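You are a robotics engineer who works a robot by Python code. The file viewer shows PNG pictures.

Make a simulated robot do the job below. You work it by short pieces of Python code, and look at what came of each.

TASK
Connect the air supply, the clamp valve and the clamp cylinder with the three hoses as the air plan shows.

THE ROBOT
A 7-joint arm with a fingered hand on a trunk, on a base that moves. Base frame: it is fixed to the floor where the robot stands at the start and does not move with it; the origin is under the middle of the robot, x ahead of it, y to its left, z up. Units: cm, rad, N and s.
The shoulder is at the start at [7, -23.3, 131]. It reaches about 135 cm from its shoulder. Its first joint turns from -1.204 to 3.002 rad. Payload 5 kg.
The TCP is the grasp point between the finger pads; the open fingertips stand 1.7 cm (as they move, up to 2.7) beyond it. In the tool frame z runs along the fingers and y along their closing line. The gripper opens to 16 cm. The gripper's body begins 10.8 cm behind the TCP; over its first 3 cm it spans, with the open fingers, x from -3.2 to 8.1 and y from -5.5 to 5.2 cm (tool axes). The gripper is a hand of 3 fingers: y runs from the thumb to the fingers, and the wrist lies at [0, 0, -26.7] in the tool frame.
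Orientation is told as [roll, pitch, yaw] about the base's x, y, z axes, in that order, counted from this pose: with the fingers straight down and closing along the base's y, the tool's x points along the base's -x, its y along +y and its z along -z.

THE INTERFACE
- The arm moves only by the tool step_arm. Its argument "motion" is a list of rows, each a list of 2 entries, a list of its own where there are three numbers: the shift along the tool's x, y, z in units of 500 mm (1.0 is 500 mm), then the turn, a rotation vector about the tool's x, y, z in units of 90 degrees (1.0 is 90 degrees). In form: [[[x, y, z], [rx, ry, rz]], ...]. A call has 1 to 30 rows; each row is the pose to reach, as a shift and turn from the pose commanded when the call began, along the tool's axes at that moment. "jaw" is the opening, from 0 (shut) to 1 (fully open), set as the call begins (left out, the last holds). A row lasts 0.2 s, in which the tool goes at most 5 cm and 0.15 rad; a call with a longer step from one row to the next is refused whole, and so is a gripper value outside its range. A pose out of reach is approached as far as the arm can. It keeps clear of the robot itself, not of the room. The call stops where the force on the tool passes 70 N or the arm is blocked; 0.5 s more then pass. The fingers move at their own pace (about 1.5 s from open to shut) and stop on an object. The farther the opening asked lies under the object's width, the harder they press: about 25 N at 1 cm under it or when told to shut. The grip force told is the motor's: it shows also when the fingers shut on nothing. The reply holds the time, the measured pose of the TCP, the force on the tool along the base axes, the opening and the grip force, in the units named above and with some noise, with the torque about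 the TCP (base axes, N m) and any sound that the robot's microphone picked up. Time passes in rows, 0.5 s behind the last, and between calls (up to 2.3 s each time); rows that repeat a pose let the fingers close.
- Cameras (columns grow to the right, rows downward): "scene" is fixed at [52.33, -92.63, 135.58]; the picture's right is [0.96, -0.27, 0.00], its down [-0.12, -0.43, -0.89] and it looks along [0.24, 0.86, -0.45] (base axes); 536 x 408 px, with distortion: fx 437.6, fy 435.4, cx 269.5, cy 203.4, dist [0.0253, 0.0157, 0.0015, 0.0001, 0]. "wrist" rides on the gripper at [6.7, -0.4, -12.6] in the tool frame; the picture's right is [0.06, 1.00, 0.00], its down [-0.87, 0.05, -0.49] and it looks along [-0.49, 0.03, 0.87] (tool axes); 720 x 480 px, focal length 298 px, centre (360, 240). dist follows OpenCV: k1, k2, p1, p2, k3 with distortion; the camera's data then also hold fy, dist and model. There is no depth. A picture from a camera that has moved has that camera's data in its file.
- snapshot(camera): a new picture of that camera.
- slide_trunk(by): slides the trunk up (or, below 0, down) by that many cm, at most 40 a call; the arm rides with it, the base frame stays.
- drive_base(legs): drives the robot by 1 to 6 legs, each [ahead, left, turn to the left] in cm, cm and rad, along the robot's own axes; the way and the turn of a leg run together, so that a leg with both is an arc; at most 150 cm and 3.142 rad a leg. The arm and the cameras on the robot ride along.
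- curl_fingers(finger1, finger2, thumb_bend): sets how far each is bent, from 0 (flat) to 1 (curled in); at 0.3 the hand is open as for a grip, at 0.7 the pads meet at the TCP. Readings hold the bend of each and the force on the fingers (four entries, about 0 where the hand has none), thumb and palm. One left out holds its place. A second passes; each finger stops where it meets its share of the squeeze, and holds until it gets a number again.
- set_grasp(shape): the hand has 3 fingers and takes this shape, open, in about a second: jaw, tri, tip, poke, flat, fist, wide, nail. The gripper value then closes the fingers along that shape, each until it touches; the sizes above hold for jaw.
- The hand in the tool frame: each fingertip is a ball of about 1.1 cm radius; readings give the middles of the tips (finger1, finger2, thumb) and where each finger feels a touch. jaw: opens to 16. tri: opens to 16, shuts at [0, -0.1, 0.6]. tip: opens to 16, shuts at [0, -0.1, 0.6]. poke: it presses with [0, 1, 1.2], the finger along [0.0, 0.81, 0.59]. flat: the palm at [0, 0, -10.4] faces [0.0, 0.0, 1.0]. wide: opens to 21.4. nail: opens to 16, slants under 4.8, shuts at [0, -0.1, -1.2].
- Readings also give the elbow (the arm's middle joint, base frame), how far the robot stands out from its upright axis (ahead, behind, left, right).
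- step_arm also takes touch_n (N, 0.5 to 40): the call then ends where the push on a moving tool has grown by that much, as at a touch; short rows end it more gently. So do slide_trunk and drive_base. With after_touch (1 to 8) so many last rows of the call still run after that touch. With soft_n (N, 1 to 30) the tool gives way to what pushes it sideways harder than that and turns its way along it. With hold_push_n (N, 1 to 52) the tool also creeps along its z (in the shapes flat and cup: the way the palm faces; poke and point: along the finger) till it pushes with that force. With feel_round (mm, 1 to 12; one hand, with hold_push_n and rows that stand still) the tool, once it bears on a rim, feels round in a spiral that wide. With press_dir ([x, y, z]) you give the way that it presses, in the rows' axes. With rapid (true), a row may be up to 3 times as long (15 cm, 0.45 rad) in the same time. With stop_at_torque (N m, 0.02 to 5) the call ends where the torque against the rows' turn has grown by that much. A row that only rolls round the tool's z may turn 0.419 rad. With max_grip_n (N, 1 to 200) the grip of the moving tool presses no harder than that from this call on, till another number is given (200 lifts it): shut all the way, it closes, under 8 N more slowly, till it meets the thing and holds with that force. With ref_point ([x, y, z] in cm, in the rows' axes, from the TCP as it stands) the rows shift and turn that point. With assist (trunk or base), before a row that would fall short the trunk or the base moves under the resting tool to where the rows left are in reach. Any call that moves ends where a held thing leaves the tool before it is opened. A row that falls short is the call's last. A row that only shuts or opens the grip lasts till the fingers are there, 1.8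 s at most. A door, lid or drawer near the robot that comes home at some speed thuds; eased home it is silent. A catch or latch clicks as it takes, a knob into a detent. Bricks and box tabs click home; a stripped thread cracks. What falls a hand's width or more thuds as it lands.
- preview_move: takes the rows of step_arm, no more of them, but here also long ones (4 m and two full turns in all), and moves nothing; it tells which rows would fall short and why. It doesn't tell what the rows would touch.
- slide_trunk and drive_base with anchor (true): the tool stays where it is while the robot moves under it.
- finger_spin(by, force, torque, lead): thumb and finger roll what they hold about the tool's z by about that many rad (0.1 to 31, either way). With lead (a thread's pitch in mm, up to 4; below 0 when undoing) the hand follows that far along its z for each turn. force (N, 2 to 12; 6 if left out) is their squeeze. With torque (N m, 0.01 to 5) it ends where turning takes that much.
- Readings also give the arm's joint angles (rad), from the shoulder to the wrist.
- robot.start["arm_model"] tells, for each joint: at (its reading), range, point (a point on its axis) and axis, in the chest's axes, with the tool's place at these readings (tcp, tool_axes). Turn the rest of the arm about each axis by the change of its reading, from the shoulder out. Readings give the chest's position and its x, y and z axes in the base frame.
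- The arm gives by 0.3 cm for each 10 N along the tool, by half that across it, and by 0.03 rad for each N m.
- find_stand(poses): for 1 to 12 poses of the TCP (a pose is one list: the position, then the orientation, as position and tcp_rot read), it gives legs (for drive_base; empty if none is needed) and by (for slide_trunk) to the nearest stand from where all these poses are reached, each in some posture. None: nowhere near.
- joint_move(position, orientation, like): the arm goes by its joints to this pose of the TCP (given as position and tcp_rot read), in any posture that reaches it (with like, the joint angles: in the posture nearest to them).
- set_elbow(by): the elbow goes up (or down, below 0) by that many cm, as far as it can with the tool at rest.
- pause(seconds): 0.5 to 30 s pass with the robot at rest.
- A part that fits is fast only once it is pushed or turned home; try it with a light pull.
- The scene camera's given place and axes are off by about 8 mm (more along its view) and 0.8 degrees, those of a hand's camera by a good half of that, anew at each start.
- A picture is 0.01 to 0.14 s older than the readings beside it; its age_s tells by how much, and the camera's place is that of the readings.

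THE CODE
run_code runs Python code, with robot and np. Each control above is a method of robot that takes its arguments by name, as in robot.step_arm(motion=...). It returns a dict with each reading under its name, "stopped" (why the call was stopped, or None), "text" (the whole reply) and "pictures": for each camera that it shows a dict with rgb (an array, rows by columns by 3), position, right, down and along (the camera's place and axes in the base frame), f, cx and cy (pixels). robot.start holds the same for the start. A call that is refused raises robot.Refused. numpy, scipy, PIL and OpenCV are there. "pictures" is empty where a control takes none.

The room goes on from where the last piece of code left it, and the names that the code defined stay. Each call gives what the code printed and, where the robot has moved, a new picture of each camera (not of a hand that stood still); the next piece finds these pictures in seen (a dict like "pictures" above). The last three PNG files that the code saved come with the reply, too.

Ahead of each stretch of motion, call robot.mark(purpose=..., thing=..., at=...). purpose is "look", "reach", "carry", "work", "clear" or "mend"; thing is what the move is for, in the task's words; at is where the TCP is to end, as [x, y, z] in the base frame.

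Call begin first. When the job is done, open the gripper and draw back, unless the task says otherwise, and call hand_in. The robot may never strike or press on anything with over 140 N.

Request:
begin()

```text
The code runs in /workdir/runs/start0.
time: 0.0
position: [62.47, 30.11, 116.28]
tcp_rot: [0.0, 0.002, 0.0]
contact_force: [0.1, -0.3, 0.1]
ft_torque: [0.03, 0.03, 0.0]
width: 16.01
gripper_force: 0.0
shape: jaw
bend: [0.3, 0.3, 0.3]
finger forces: [0.1, 0.0, 0.0, 0.1, 0.1, 0.0]
fingertips: [[1.56, 8.95, 0.76], [-1.54, 8.99, 0.73], [-0.01, -9.2, 0.48]]
joint angles: [2.012, -0.122, -1.635, 1.546, -1.461, 0.438, 1.679]
elbow: [57.15, -12.76, 154.27]
trunk travel left (down, up): [-70.0, 24.0]
robot x, y, heading: [0.0, -0.04, 0.002]
stands out: [67.9, 28.0, 40.4, 31.1]
chest position: [0.61, -0.05, 130.93]
chest axes: [[1.0, 0.0, -0.0046], [0.0, 1.0, 0.0004], [0.0046, -0.0004, 1.0]]
at 0 s; pictures: scene, wrist
```

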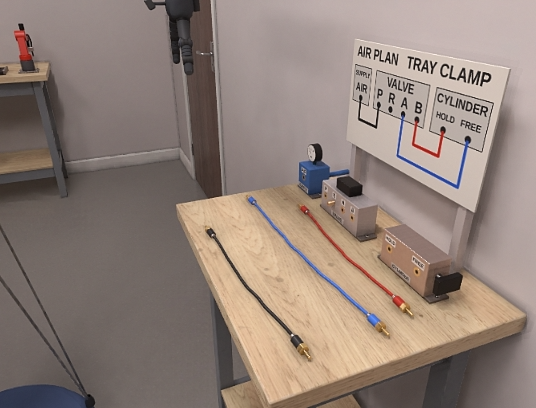

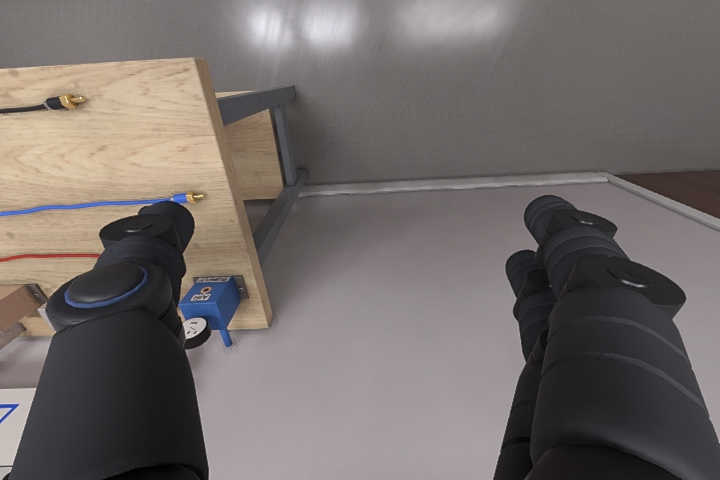

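```python
import numpy as np, cv2
from PIL import Image
for k,v in robot.start.items():
    if k not in ('pictures','text'): print(k, v)
for k,p in robot.start['pictures'].items():
    print(k, {a:b for a,b in p.items() if a!='rgb'})
def crop(rgb, box, s, name):
    x0,y0,x1,y1=box
    im=Image.fromarray(rgb[y0:y1,x0:x1]).resize(((x1-x0)*s,(y1-y0)*s),Image.LANCZOS); im.save(name)
P0=robot.start['pictures']
crop(P0['scene']['rgb'],(330,30,520,220),5,'a.png')
crop(P0['scene']['rgb'],(280,130,480,320),5,'b.png')
crop(P0['scene']['rgb'],(170,180,440,380),4,'c.png')
```

```text
stopped None
time 0.0
position [62.47, 30.11, 116.28]
tcp_rot [0.0, 0.002, 0.0]
contact_force [0.1, -0.3, 0.1]
ft_torque [0.03, 0.03, 0.0]
width 16.01
gripper_force 0.0
shape jaw
bend [0.3, 0.3, 0.3]
finger forces [0.1, 0.0, 0.0, 0.1, 0.1, 0.0]
fingertips [[1.56, 8.95, 0.76], [-1.54, 8.99, 0.73], [-0.01, -9.2, 0.48]]
joint angles [2.012, -0.122, -1.635, 1.546, -1.461, 0.438, 1.679]
elbow [57.15, -12.76, 154.27]
trunk travel left (down, up) [-70.0, 24.0]
robot x, y, heading [0.0, -0.04, 0.002]
stands out [67.9, 28.0, 40.4, 31.1]
chest position [0.61, -0.05, 130.93]
chest axes [[1.0, 0.0, -0.0046], [0.0, 1.0, 0.0004], [0.0046, -0.0004, 1.0]]
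arm_model {'at': [2.01306, -0.12217, -1.63485, 1.54636, -1.46102, 0.4379, 1.67866], 'range': [[-1.15192, 2.96706], [-0.40143, 2.56563], [-2.56563, 2.56563], [0.03491, 2.51327], [-1.46608, 1.46608], [-2.00713, 2.00713], [-3.00197, 3.00197]], 'point': [[6.4, -14.47, 0.09], [6.4, -23.27, 0.09], [21.48, -21.21, 7.32], [56.36, -12.68, 23.76], [57.19, 29.81, 21.14], [61.24, 30.24, 12.64], [61.28, 30.24, 7.14]], 'axis': [[0.0, -1.0, 0.0004], [0.4321, -0.0004, -0.9018], [0.8951, 0.122, 0.4288], [-0.4383, 0.0639, 0.8966], [0.8968, 0.0978, 0.4314], [-0.1077, 0.9942, -0.0013], [0.0082, -0.0004, -1.0]], 'slides': [False, False, False, False, False, False, False], 'tcp': [61.45, 30.23, -14.03], 'tool_axes': [[-1.0, -0.0001, -0.0082], [-0.0001, 1.0, -0.0005], [0.0082, -0.0004, -1.0]]}
scene {'position': array([ 52.33, -92.63, 135.58]), 'right': array([ 0.9627, -0.2706,  0.    ]), 'down': array([-0.1209, -0.4301, -0.8947]), 'along': array([ 0.2421,  0.8613, -0.4467]), 'f': 437.6, 'cx': 269.5, 'cy': 203.4, 'fy': 435.4, 'dist': array([0.0253, 0.0157, 0.0015, 0.0001, 0.    ]), 'model': 'radial', 'age_s': 0.028}
wrist {'position': array([ 55.83,  29.72, 129.  ]), 'right': array([-6.250e-02,  9.981e-01, -4.000e-04]), 'down': array([0.8703, 0.0546, 0.4894]), 'along': array([ 0.4885,  0.0302, -0.8721]), 'f': 297.8, 'cx': 360.0, 'cy': 240.0, 'age_s': 0.044}
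at 0 s; pictures: a.png, b.png, c.png
```

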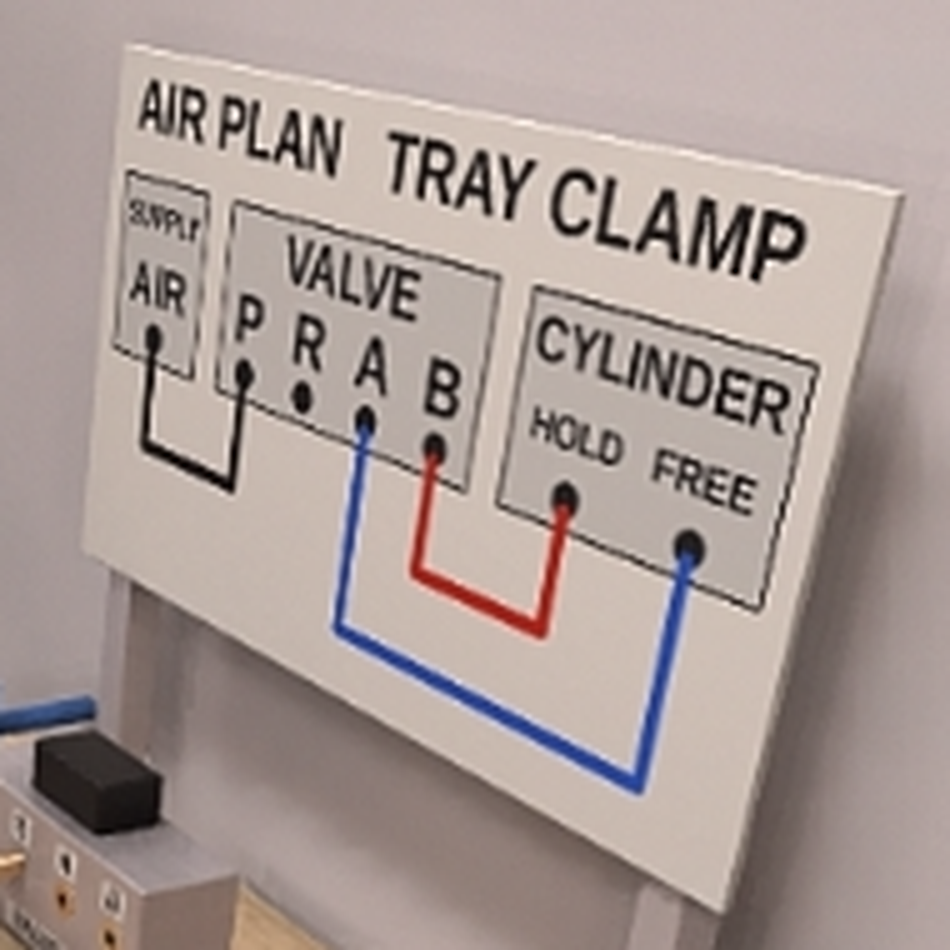

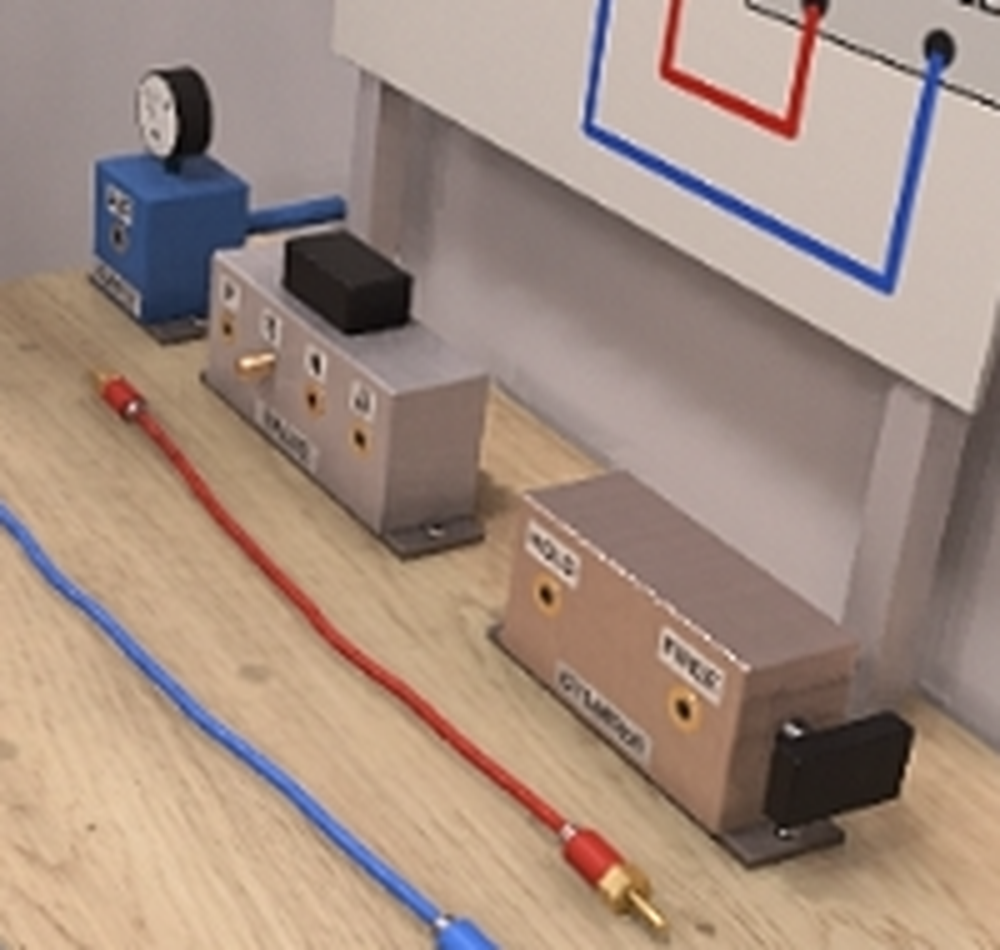

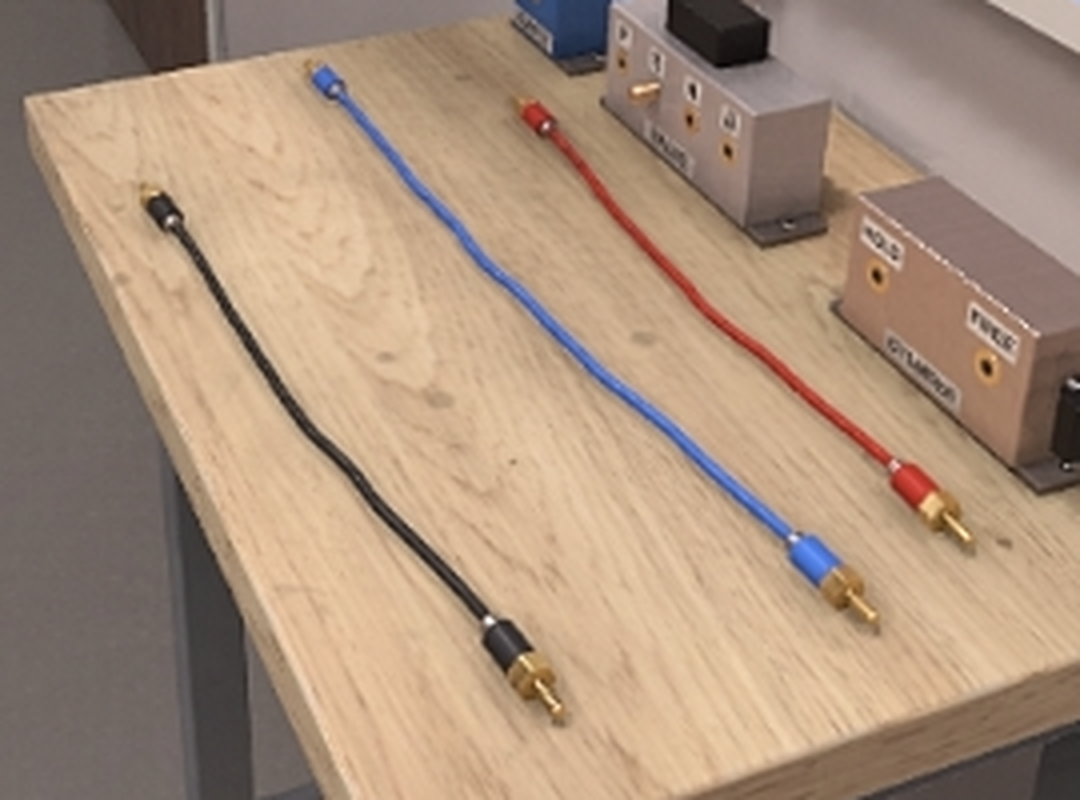

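```python
from scipy.spatial.transform import Rotation as Rot
def ray(p,u,v):
    fx=p['f']; fy=p.get('fy',fx)
    if 'dist' in p:
        K=np.array([[fx,0,p['cx']],[0,fy,p['cy']],[0,0,1]])
        x,y=cv2.undistortPoints(np.array([[[u,v]]],float),K,np.array(p['dist']))[0,0]
    else: x=(u-p['cx'])/fx; y=(v-p['cy'])/fy
    d=np.array(p['along'])+x*np.array(p['right'])+y*np.array(p['down'])
    return np.array(p['position'],float), d/np.linalg.norm(d)
def proj(p,X):
    X=np.array(X,float)-p['position']
    z=X@p['along']; x=X@p['right']/z; y=X@p['down']/z
    if 'dist' in p:
        k1,k2,p1,p2,k3=p['dist']; r2=x*x+y*y; g=1+k1*r2+k2*r2*r2+k3*r2**3
        x,y=x*g+2*p1*x*y+p2*(r2+2*x*x), y*g+p1*(r2+2*y*y)+2*p2*x*y
    return np.array([p['cx']+p['f']*x,p['cy']+p.get('fy',p['f'])*y])
def tri(obs):
    A=np.zeros((3,3));b=np.zeros(3);rs=[]
    for p,u,v in obs:
        o,d=ray(p,u,v);M=np.eye(3)-np.outer(d,d);A+=M;b+=M@o;rs.append((o,d))
    X=np.linalg.solve(A,b)
    return X,[float(np.linalg.norm(np.cross(X-o,d))) for o,d in rs]
def onz(p,u,v,z):
    o,d=ray(p,u,v); return o+d*(z-o[2])/d[2]
def onplane(p,u,v,X0,n):
    o,d=ray(p,u,v); n=np.array(n,float); return o+d*((np.array(X0)-o)@n)/(d@n)
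def cropg(rgb, box, s, name, step=10, pts=None):
    x0,y0,x1,y1=box
    im=cv2.resize(rgb[y0:y1,x0:x1],None,fx=s,fy=s,interpolation=cv2.INTER_CUBIC).copy()
    for x in range((x0+step-1)//step*step,x1,step):
        X=int((x-x0+0.5)*s); cv2.line(im,(X,0),(X,8),(255,255,0),1); cv2.putText(im,str(x),(X-12,20),0,0.4,(255,255,0),1)
    for y in range((y0+step-1)//step*step,y1,step):
        Y=int((y-y0+0.5)*s); cv2.line(im,(0,Y),(8,Y),(255,255,0),1); cv2.putText(im,str(y),(10,Y+4),0,0.4,(255,255,0),1)
    if pts is not None:
        for q in pts:
            cv2.circle(im,(int((q[0]-x0+0.5)*s),int((q[1]-y0+0.5)*s)),2,(0,255,0),-1)
    Image.fromarray(im).save(name)
cropg(P0['wrist']['rgb'],(0,40,240,240),4,'a.png',20)
cropg(P0['wrist']['rgb'],(160,240,290,360),8,'b.png')
cropg(P0['scene']['rgb'],(170,140,340,250),7,'c.png')
```

```text
at 0 s; pictures: a.png, b.png, c.png
```

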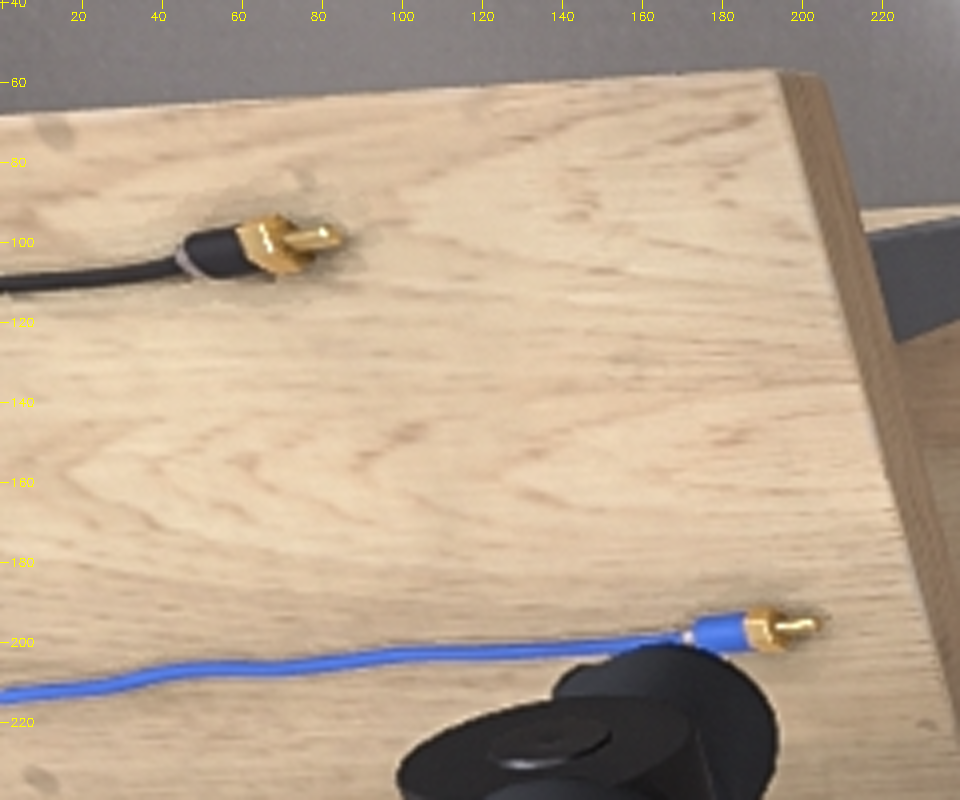

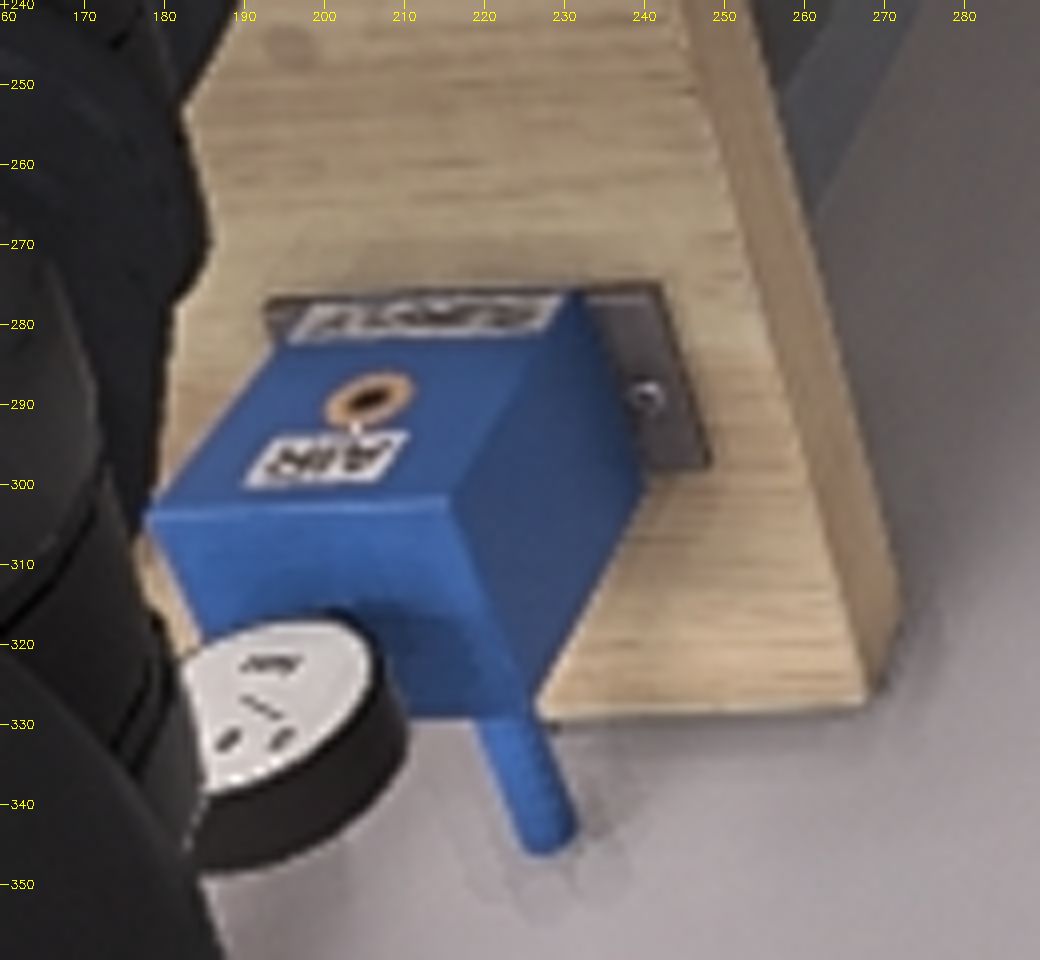

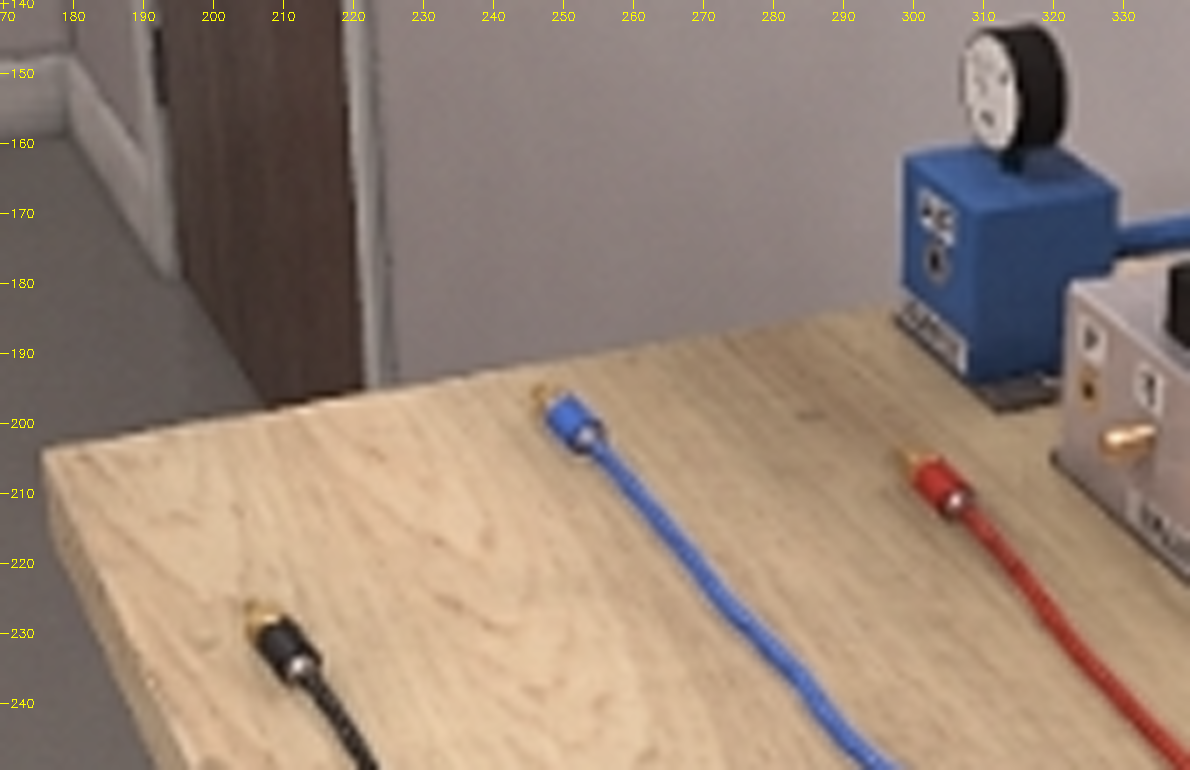

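```python
S=P0['scene'];W=P0['wrist']
print('corner',tri([(S,175.7,204),(W,194,57.3)]))
print('AIR',tri([(S,303.2,176.7),(W,205.6,289.2)]))
print('blackrear',tri([(S,212.3,234.5),(W,45.5,105)]))
print('bluerear',tri([(S,253.3,201.7),(W,171,198.7)]))
print('supply top corner',tri([(S,298.7,161.8),(W,215.7,302)]))
print('supply top corner2',tri([(S,308.3,169.7),(W,178,304)]))
cropg(S['rgb'],(310,170,470,310),7,'a.png')
cropg(S['rgb'],(280,280,430,370),7,'b.png')
```

```text
corner (array([55.86958953,  9.15404202, 85.96254506]), [0.42871267812433944, 0.4287126781243336])
AIR (array([88.84469504,  6.26073249, 90.53717739]), [0.532423669538479, 0.5324236695385117])
blackrear (array([ 62.25568475, -10.49955256,  87.11463261]), [0.29516229295185614, 0.29516229295185353])
bluerear (array([74.45245515,  2.40219821, 87.15861981]), [0.4401349696303098, 0.44013496963033927])
supply top corner (array([88.60178413,  9.24775202, 93.65085068]), [0.47211380278828297, 0.47211380278830745])
supply top corner2 (array([89.20069397,  3.38220433, 93.70084707]), [0.37278216579773227, 0.3727821657977128])
at 0 s; pictures: a.png, b.png
```

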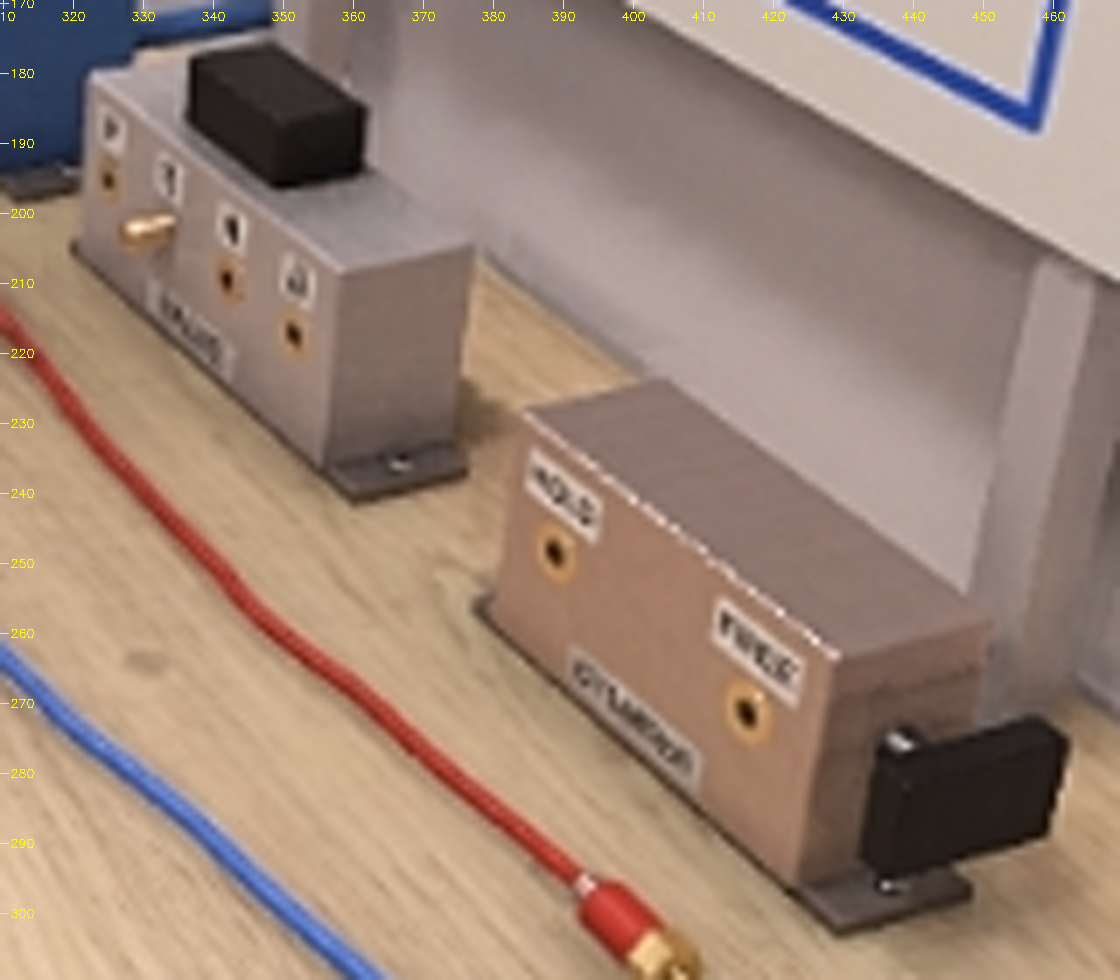

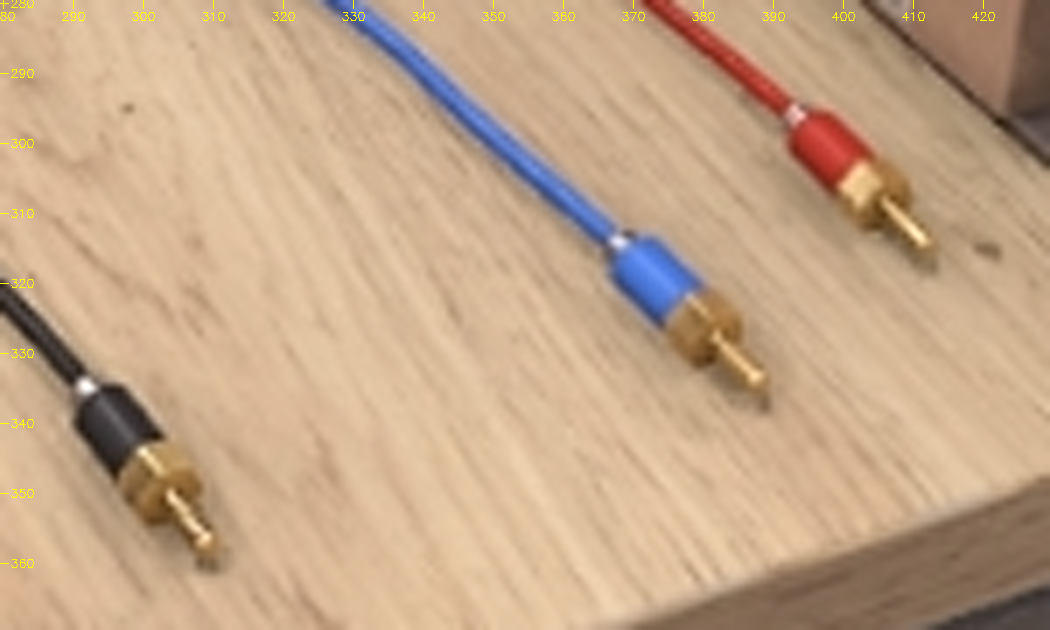

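```python
np.set_printoptions(precision=2,suppress=True,linewidth=160)
zt=86.1
for n,(u,v) in dict(c1=(175.7,204),c2=(267,407),c3=(526,316),valve_bl=(320,205),valve_br=(360.5,241.5),cyl_bl=(377.3,256.5),cyl_br=(429.5,303),sup_bl=(297.3,185.5),sup_br=(312,198.5)).items(): print(n,onz(S,u,v,zt))
for n,(u,v) in dict(bk_rear=(291.7,334.7),bk_mid=(300,344),bk_face=(303.5,350),bk_tip=(309.5,358.5),bl_rear=(367.7,314),bl_face=(381.5,328),bl_tip=(388.5,335),rd_rear=(393,296),rd_face=(405.7,308.5),rd_tip=(412.3,315.3),rdL_rear=(306,210.7),bkL=(212.3,234.5),blL=(253.3,201.7)).items(): print(n,onz(S,u,v,zt+1))
for n,(u,v) in dict(AIR=(303.2,176.7),P=(325,195),A=(342,209.3),B=(351.5,217.3),HOLD=(388.8,248.5),FREE=(416.3,271.3)).items(): print(n,onz(S,u,v,90.6))
for n,(u,v) in dict(tip=(86,99),face=(71,100),hexrear=(62,101.5),rear=(45.5,105),btip=(205,195.3),brear=(171,198.7)).items(): print(n,onz(W,u,v,zt+1))
```

```text
c1 [56.29  8.86 86.1 ]
c2 [ 62.7  -54.54  86.1 ]
c3 [108.68 -48.96  86.1 ]
valve_bl [91.12 -1.52 86.1 ]
valve_br [ 93.01 -20.26  86.1 ]
cyl_bl [ 93.66 -26.49  86.1 ]
cyl_br [ 95.31 -41.98  86.1 ]
sup_bl [89.54 11.4  86.1 ]
sup_br [90.51  2.55 86.1 ]
bk_rear [ 69.57 -43.95  87.1 ]
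bk_mid [ 70.16 -46.14  87.1 ]
bk_face [ 70.26 -47.42  87.1 ]
bk_tip [ 70.54 -49.19  87.1 ]
bl_rear [ 83.07 -42.77  87.1 ]
bl_face [ 83.64 -46.31  87.1 ]
bl_tip [ 83.92 -47.98  87.1 ]
rd_rear [ 89.46 -39.72  87.1 ]
rd_face [ 89.8 -43.2  87.1]
rd_tip [ 89.93 -44.97  87.1 ]
rdL_rear [85.97 -5.31 87.1 ]
bkL [ 62.56 -10.4   87.1 ]
blL [74.97  2.86 87.1 ]
AIR [89.48  6.88 90.6 ]
P [90.72 -5.14 90.6 ]
A [ 91.53 -13.15  90.6 ]
B [ 91.94 -17.19  90.6 ]
HOLD [ 93.34 -30.6   90.6 ]
FREE [ 94.2  -38.53  90.6 ]
tip [60.92 -4.99 87.1 ]
face [61.15 -6.94 87.1 ]
hexrear [61.41 -8.16 87.1 ]
rear [ 61.96 -10.46  87.1 ]
btip [73.13  7.67 87.1 ]
brear [74.    2.48 87.1 ]
at 0 s; pictures: none, as the robot has not moved
```

```python
R0=np.diag([-1.,1,-1])
def Rof(rpy): return Rot.from_euler('xyz',rpy).as_matrix()@R0
def rpyof(R): return Rot.from_matrix(R@R0.T).as_euler('xyz')
last=dict(robot.start)
def cur(): return np.array(last['position'],float),Rof(last['tcp_rot'])
def rows_of(poses,base=None):
    p0,Rc=cur() if base is None else base
    return [[list(map(float,Rc.T@(np.array(p)-p0)/50)),list(map(float,Rot.from_matrix(Rc.T@R).as_rotvec()/(np.pi/2)))] for p,R in poses]
def pv(poses):
    r=robot.preview_move(motion=rows_of(poses)); print(r['text'] if isinstance(r,dict) else r); return r
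r=pv([((75,-5,112),Rof([0,0,-0.7])),((86,-40,100),Rof([0,0,-1.48])),((89.6,-41,87.8),Rof([0,0,-1.48])),((90,-31,91),Rof([0,0,0.1])),((86,-5,100),Rof([0,0,1.67])),((86,-5,88),Rof([0,0,1.67])),((89,-17,91),Rof([0,0,0.1]))])
print(r.keys())
```

```text
every row is in reach
fingertips at the last pose, as now bent (base frame): [[86.6, -8.1, 90.5], [89.6, -7.8, 90.5], [89.9, -26.1, 90.7]]
dict_keys(['stopped', 'text', 'every row is in reach', 'fingertips at the last pose, as now bent (base frame)', 'pictures'])
at 0 s; pictures: scene, wrist
```

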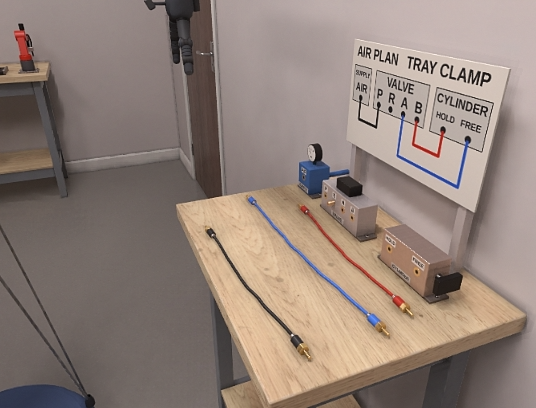

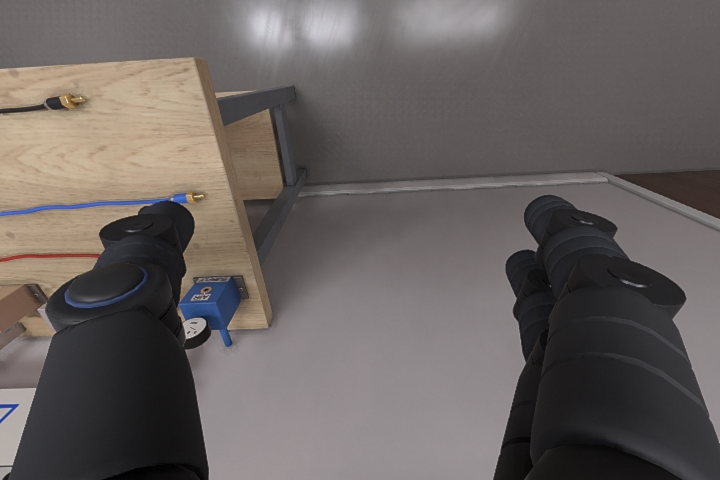

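```python
LOG=[]
from scipy.interpolate import CubicSpline, PchipInterpolator
def rec(r,tag=''):
    global last
    last=r
    LOG.append((tag,r))
    keys=['stopped','time','position','tcp_rot','contact_force','ft_torque','width','gripper_force','bend','finger forces','fingertips','joint angles']
    print(tag,'#%d'%(len(LOG)-1),' | '.join(f"{k}: {r.get(k)}" for k in keys))
    for k in r:
        if k not in keys+['text','pictures','shape','elbow','trunk travel left (down, up)','robot x, y, heading','stands out','chest position','chest axes']: print('   ',k,r[k])
    return r
def path(wps,v=3.5,w=0.12,base=None,ease=True,nmin=2):
    # smooth path through waypoints [(p,rpy or R)], from the present pose
    p0,Rc=cur() if base is None else base
    Ps=[p0]+[np.array(p,float) for p,_ in wps]
    Rs=[Rc]+[(np.array(R) if np.shape(R)==(3,3) else Rof(R)) for _,R in wps]
    E=np.unwrap(np.array([rpyof(R) for R in Rs]),axis=0)
    d=[max(np.linalg.norm(Ps[i+1]-Ps[i])/v,Rot.from_matrix(Rs[i].T@Rs[i+1]).magnitude()/w,1e-3) for i in range(len(wps))]
    s=np.r_[0,np.cumsum(d)]
    Y=np.c_[np.array(Ps),E]
    f=PchipInterpolator(s,Y) 
    ss=np.linspace(0,s[-1],400);YY=f(ss)
    dd=np.maximum(np.linalg.norm(np.diff(YY[:,:3],axis=0),axis=1)/v,np.linalg.norm(np.diff(YY[:,3:],axis=0),axis=1)/w)
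    a=np.r_[0,np.cumsum(dd)]
    L=a[-1]
    if ease and L>3:
        n=int(np.ceil(L))+2
        wts=np.ones(n); wts[0]=wts[-1]=0.35; wts[1]=wts[-2]=0.75
    else:
        n=max(nmin,int(np.ceil(L))); wts=np.ones(n)
    t=np.cumsum(wts)/wts.sum()*L
    out=f(np.interp(t,a,ss))
    return [(o[:3],Rof(o[3:])) for o in out]
def go(wps,tag='',v=3.5,w=0.12,hold=0,ease=True,base=None,**kw):
    ps=path(wps,v,w,base=base,ease=ease); ps+= [ps[-1]]*hold
    assert len(ps)<=30,len(ps)
    return rec(robot.step_arm(motion=rows_of(ps,base),**kw),tag)
LOG.append(('start',robot.start))
robot.mark(purpose='reach',thing='red hose, right plug',at=[89.6,-41,87.5])
r=rec(robot.set_grasp(shape='tip'),'tip')
r=go([((76,-13,106),[0,0,0.0])],'via1',v=4.5,jaw=0.25)
```

```text
tip #1 stopped: None | time: 0.9 | position: [62.5, 30.1, 116.28] | tcp_rot: [0.0, 0.002, 0.0] | contact_force: [0.2, 0.3, 0.3] | ft_torque: [-0.01, 0.0, 0.01] | width: 16.01 | gripper_force: 0.2 | bend: [0.3, 0.3, 0.3] | finger forces: [0.1, 0.1, 0.0, 0.1, 0.0, 0.0] | fingertips: [[1.56, 8.95, 0.76], [-1.54, 8.99, 0.73], [-0.01, -9.2, 0.48]] | joint angles: [2.012, -0.122, -1.635, 1.546, -1.461, 0.438, 1.677]
via1 #2 stopped: None | time: 4.6 | position: [75.73, -13.08, 106.29] | tcp_rot: [0.001, 0.002, 0.0] | contact_force: [0.7, -1.2, 0.0] | ft_torque: [0.03, 0.02, 0.01] | width: 4.02 | gripper_force: 0.1 | bend: [0.6, 0.6, 0.6] | finger forces: [0.0, 0.0, 0.1, 0.0, 0.0, 0.0] | fingertips: [[1.48, 3.0, 0.63], [-1.46, 3.1, 0.64], [0.06, -3.26, 0.57]] | joint angles: [2.112, 0.487, -2.119, 1.838, -1.182, 0.38, 1.293]
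    joints allow a turn about the tool's z of [1.745, -4.363]
at 5 s; pictures: scene, wrist
```

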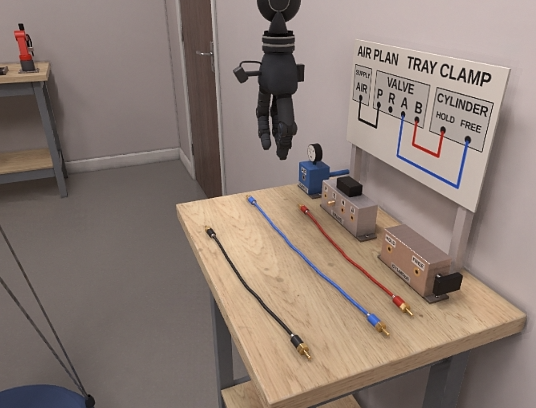

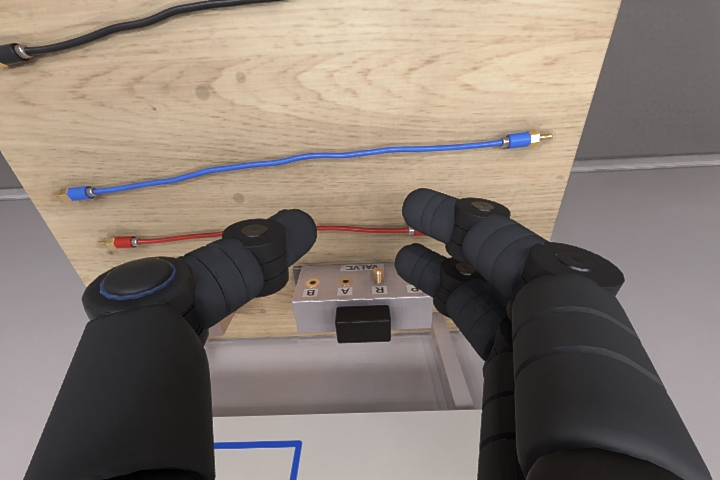

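```python
W2=LOG[2][1]['pictures']['wrist']; S2=LOG[2][1]['pictures']['scene']
print({a:b for a,b in W2.items() if a!='rgb'})
cropg(W2['rgb'],(280,180,470,350),6,'a.png')
cropg(W2['rgb'],(490,120,570,160),14,'b.png')
cropg(S2['rgb'],(220,30,330,170),7,'c.png')
```

```text
Traceback (most recent call last):
  File "code7", line 2, in <module>
    W2=LOG[2][1]['pictures']['wrist']; S2=LOG[2][1]['pictures']['scene']
       ~~~~~~~~~~~~~~~~~~~~~^^^^^^^^^
KeyError: 'wrist'
at 5 s; pictures: none, as the robot has not moved
```

```python
PICS={}
def keep(name):
    PICS[name]=dict(wrist=seen.get('wrist'),scene=seen.get('scene'),r=last)
    return PICS[name]['wrist'],PICS[name]['scene']
PICS['start']=dict(wrist=W,scene=S,r=robot.start)
W2,S2=keep('via1')
print({a:b for a,b in W2.items() if a!='rgb'})
cropg(W2['rgb'],(280,180,470,350),6,'a.png')
cropg(W2['rgb'],(490,120,570,160),14,'b.png')
cropg(S2['rgb'],(220,30,330,170),7,'c.png')
```

```text
{'position': array([ 69.11, -13.45, 118.8 ]), 'right': array([-0.06,  1.  ,  0.  ]), 'down': array([0.87, 0.05, 0.49]), 'along': array([ 0.49,  0.03, -0.87]), 'f': 297.8, 'cx': 360.0, 'cy': 240.0, 'age_s': 0.043}
at 5 s; pictures: a.png, b.png, c.png
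```

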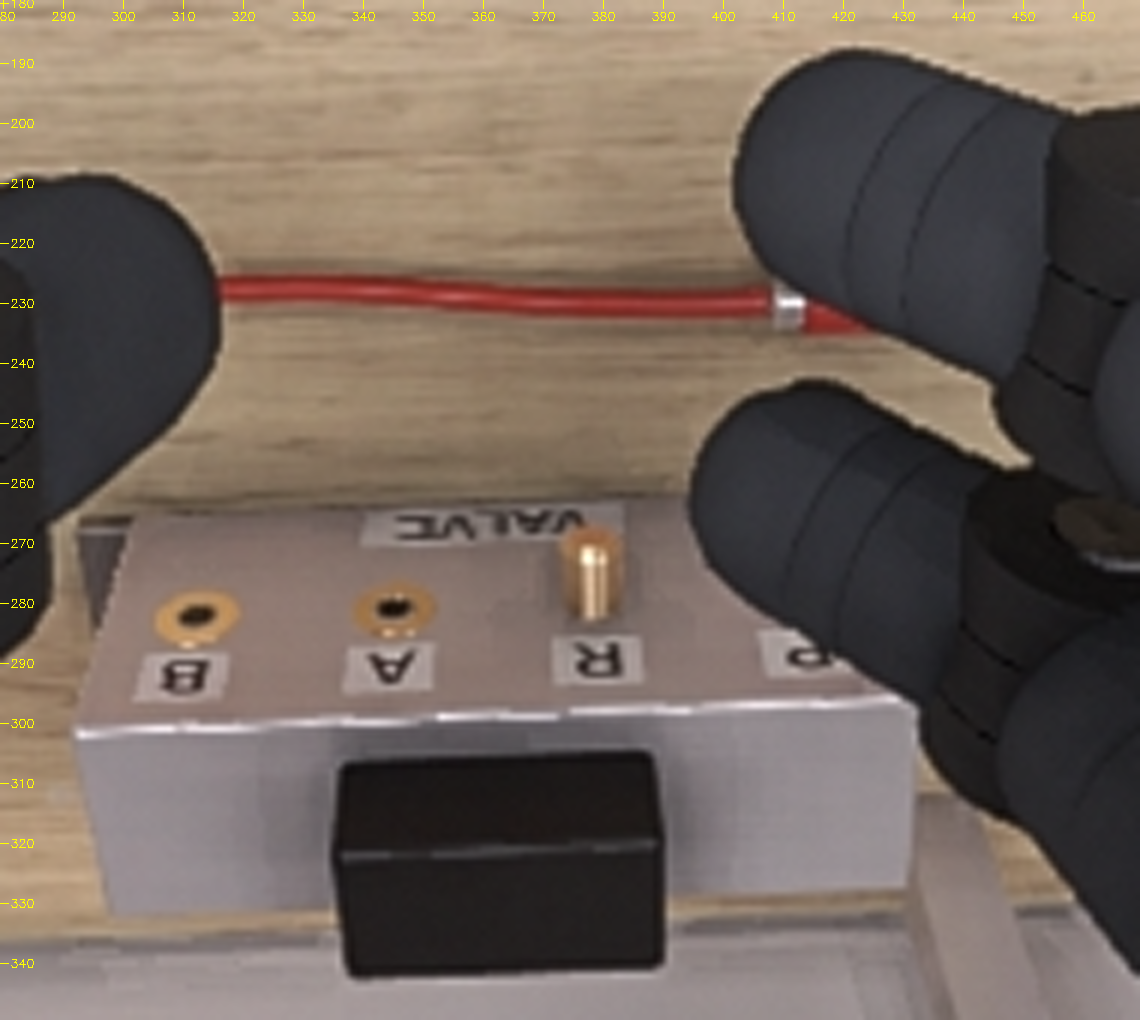

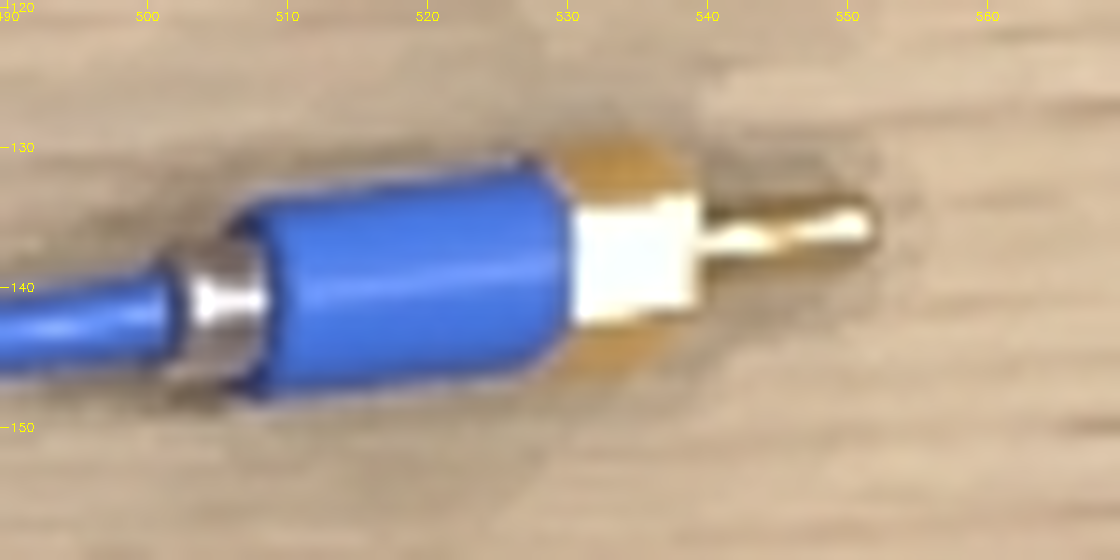

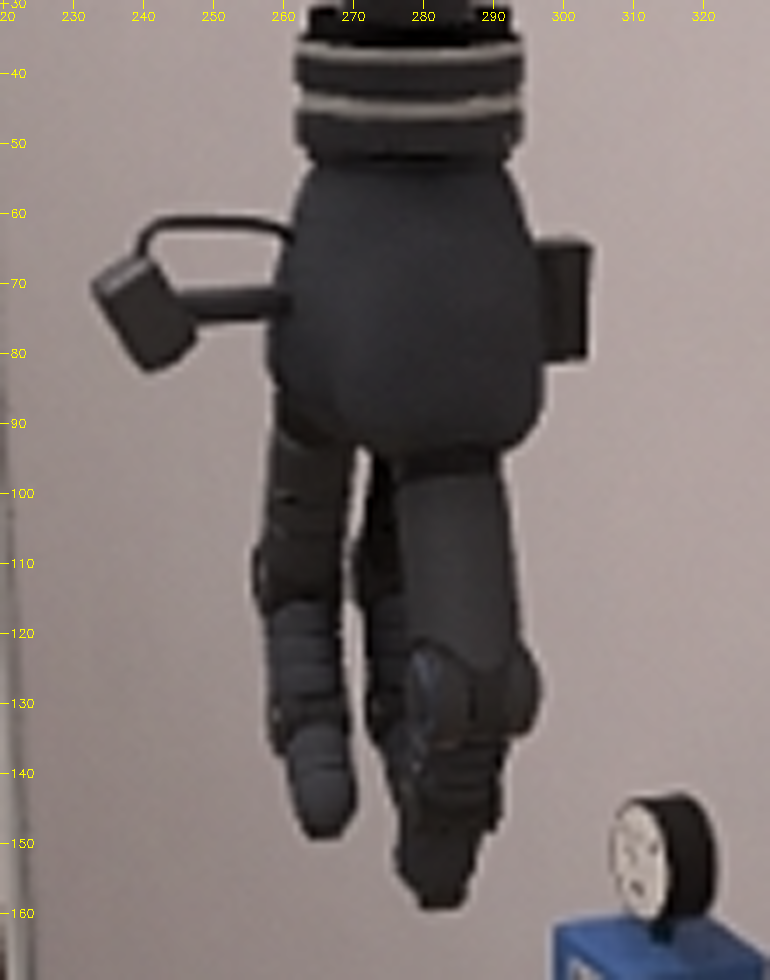

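```python
print(tri([(W,171,198.7),(W2,505,141.7)]), tri([(W,205,195.5),(W2,552.3,136)]))
print('B',tri([(W2,312.3,282),(S,351.5,217.3)]),'A',tri([(W2,345,280.7),(S,342,209.3)]))
z=87.0
for n,(u,v,dz) in dict(fer_rear=(502.7,141.7,.5),sl_rear=(508.7,140.7,.8),hex_rear=(530.3,138.3,.85),face=(539.3,137.5,.85),tip=(552.3,136,0),sl_t=(518,132.3,0),sl_b=(518,146.7,0),hex_t=(533,129.3,0),hex_b=(532,146.5,0),n_t=(546,133.7,0),n_b=(546,138.8,0),h_t=(495,140,-.3),h_b=(495,145.5,-.3),f_t=(504,136.3,0),f_b=(504,146.7,0)).items(): print(n,onz(W2,u,v,z+dz))
# tool-frame camera
def toolcam(Wp,r):
    p=np.array(r['position']);R=Rof(r['tcp_rot'])
    return dict(position=R.T@(Wp['position']-p),right=R.T@Wp['right'],down=R.T@Wp['down'],along=R.T@Wp['along'],f=Wp['f'],cx=Wp['cx'],cy=Wp['cy'])
TC=toolcam(W2,last);print(TC, toolcam(W,robot.start))
for t in last['fingertips']: print(proj(TC,t), 1.1*297.8/((np.array(t)-TC['position'])@TC['along']))
for n,(u,v,x) in dict(thumbDIP=(253,229,1.3),thumbPIP=(138,277,1.7),f1DIP=(480,206,2.8),f1PIP=(574,259,2.9),f2DIP=(464,267,-0.3)).items(): print(n,onplane(TC,u,v,[x,0,0],[1,0,0]))
```

```text
(array([74.34,  2.14, 86.56]), [0.10446990203840022, 0.10446990203839872]) (array([73.6 ,  7.17, 86.15]), [0.03435051248389224, 0.03435051248389088])
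B (array([ 91.36, -17.7 ,  90.68]), [0.38242394310772077, 0.3824239431077052]) A (array([ 90.87, -13.83,  90.77]), [0.3884027966207072, 0.3884027966207575])
fer_rear [74.3   1.49 87.5 ]
sl_rear [74.12  1.92 87.8 ]
hex_rear [73.75  3.99 87.85]
face [73.62  4.86 87.85]
tip [73.51  6.64 87.  ]
sl_t [73.38  3.01 87.  ]
sl_b [74.78  3.47 87.  ]
hex_t [73.    4.44 87.  ]
hex_b [74.67  4.92 87.  ]
n_t [73.33  5.91 87.  ]
n_b [73.82  6.1  87.  ]
h_t [74.32  1.02 86.7 ]
h_b [74.87  1.18 86.7 ]
f_t [73.85  1.7  87.  ]
f_b [74.87  2.01 87.  ]
{'position': array([  6.65,  -0.36, -12.5 ]), 'right': array([ 0.06,  1.  , -0.  ]), 'down': array([-0.87,  0.05, -0.49]), 'along': array([-0.49,  0.03,  0.87]), 'f': 297.8, 'cx': 360.0, 'cy': 240.0} {'position': array([  6.67,  -0.39, -12.71]), 'right': array([0.06, 1.  , 0.  ]), 'down': array([-0.87,  0.05, -0.49]), 'along': array([-0.49,  0.03,  0.87]), 'f': 297.8, 'cx': 360.0, 'cy': 240.0}
[423.8  202.32] 23.27947922501791
[416.18 254.87] 21.099226854827776
[291.85 222.4 ] 22.563805051988844
thumbDIP [ 1.3  -4.01 -2.62]
thumbPIP [ 1.7  -5.76 -6.29]
f1DIP [ 2.8   4.14 -2.76]
f1PIP [ 2.9   5.27 -6.22]
f2DIP [-0.3   4.53 -2.02]
at 5 s; pictures: none, as the robot has not moved
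```

```python
TC0=toolcam(W,robot.start)
for n,(u,v,x) in dict(thumbDIP=(136,224,1.3),thumbPIP=(107,283,1.7),f1DIP=(589,219,2.8),f1PIP=(631,276,2.9)).items(): print(n,onplane(TC0,u,v-7.5,[x,0,0],[1,0,0]))
for n,(u,v,x) in dict(thumbDIP=(253,229,1.3),thumbPIP=(138,277,1.7),f1DIP=(480,206,2.8),f1PIP=(574,259,2.9),f2DIP=(464,267,-0.3)).items(): print(n,onplane(TC,u,v-7.5,[x,0,0],[1,0,0]))
print(onz(W2,411,231,86.5),onz(W2,411,261.5,85.7),onz(W2,292.5,266,85.9))
for i in range(4):
    s=robot.snapshot(camera='wrist')
    pw=s['pictures']['wrist']
    print([k for k in s.keys()] if i==0 else '', s.get('position'), s.get('tcp_rot'), np.round(pw['position'],3).tolist(), np.round(pw['along'],4).tolist(),np.round(pw['right'],4).tolist())
```

```text
thumbDIP [ 1.3  -8.69 -2.29]
thumbPIP [ 1.7  -6.62 -6.47]
f1DIP [ 2.8   8.14 -2.82]
f1PIP [ 2.9   6.49 -6.7 ]
thumbDIP [ 1.3 -4.2 -2. ]
thumbPIP [ 1.7  -5.96 -5.97]
f1DIP [ 2.8   4.41 -2.  ]
f1PIP [ 2.9   5.52 -5.84]
f2DIP [-0.3   4.71 -1.42]
[85.57 -6.1  86.5 ] [90.52 -5.24 85.7 ] [ 92.08 -20.95  85.9 ]
['stopped', 'text', 'taken', 'pictures'] None None [69.11, -13.45, 118.8] [0.4888, 0.0325, -0.8718] [-0.0631, 0.998, 0.0019]
 None None [69.11, -13.45, 118.8] [0.4888, 0.0325, -0.8718] [-0.0631, 0.998, 0.0019]
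 None None [69.11, -13.45, 118.8] [0.4888, 0.0325, -0.8718] [-0.0631, 0.998, 0.0019]
 None None [69.11, -13.45, 118.8] [0.4888, 0.0325, -0.8718] [-0.0631, 0.998, 0.0019]
at 5 s; pictures: none, as the robot has not moved
```

```python
robot.mark(purpose='reach',thing='red hose, right plug',at=[86,-42,87.5])
r=go([((81,-29,102),[0,0,-0.65]),((85.8,-42.2,96),[0,0,-1.36])],'hoverRR',v=4.5,w=0.13)
```

```text
hoverRR #3 stopped: None | time: 7.6 | position: [86.02, -41.94, 96.02] | tcp_rot: [0.0, -0.004, -1.36] | contact_force: [0.1, 0.5, 0.2] | ft_torque: [0.02, -0.02, 0.01] | width: 4.02 | gripper_force: 0.0 | bend: [0.6, 0.6, 0.6] | finger forces: [0.1, 0.0, 0.0, 0.0, 0.0, 0.0] | fingertips: [[1.48, 3.0, 0.63], [-1.46, 3.1, 0.64], [0.06, -3.26, 0.57]] | joint angles: [1.95, 0.745, -2.203, 1.487, -1.225, 0.295, 2.066]
    joints allow a turn about the tool's z of [1.047, -5.061]
at 8 s; pictures: scene, wrist
```

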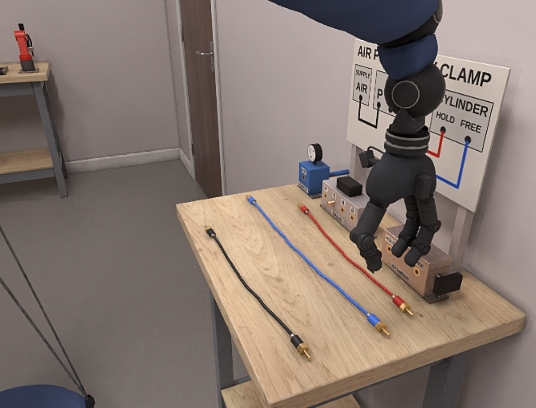

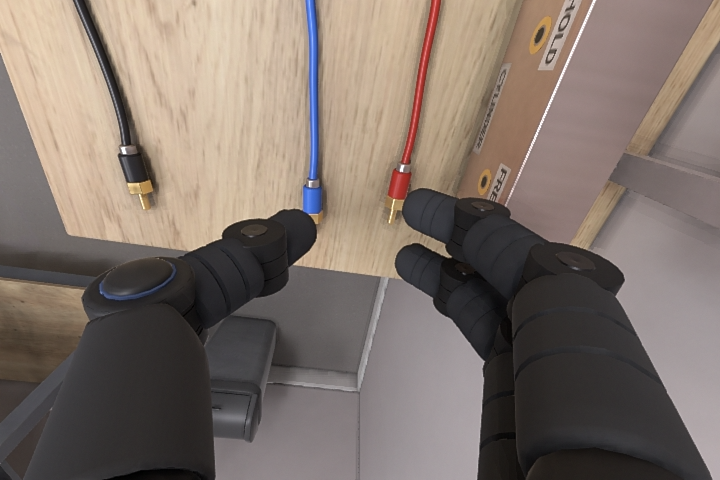

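```python
W3,S3=keep('hoverRR')
def avgsnap(cam='wrist',n=4):
    ps=[robot.snapshot(camera=cam)['pictures'][cam] for i in range(n)]
    p=dict(ps[-1]); p['rgb']=np.mean([q['rgb'].astype(float) for q in ps],0).round().astype(np.uint8); return p
W3=avgsnap(); PICS['hoverRR']['wrist']=W3
cropg(W3['rgb'],(290,140,430,240),8,'a.png')
cropg(W3['rgb'],(450,0,600,220),5,'b.png')
cropg(W3['rgb'],(50,120,180,250),8,'c.png')
print(toolcam(W3,last))
```

```text
{'position': array([  6.66,  -0.33, -12.66]), 'right': array([ 0.06,  1.  , -0.  ]), 'down': array([-0.87,  0.06, -0.49]), 'along': array([-0.49,  0.03,  0.87]), 'f': 297.8, 'cx': 360.0, 'cy': 240.0}
at 8 s; pictures: a.png, b.png, c.png
```

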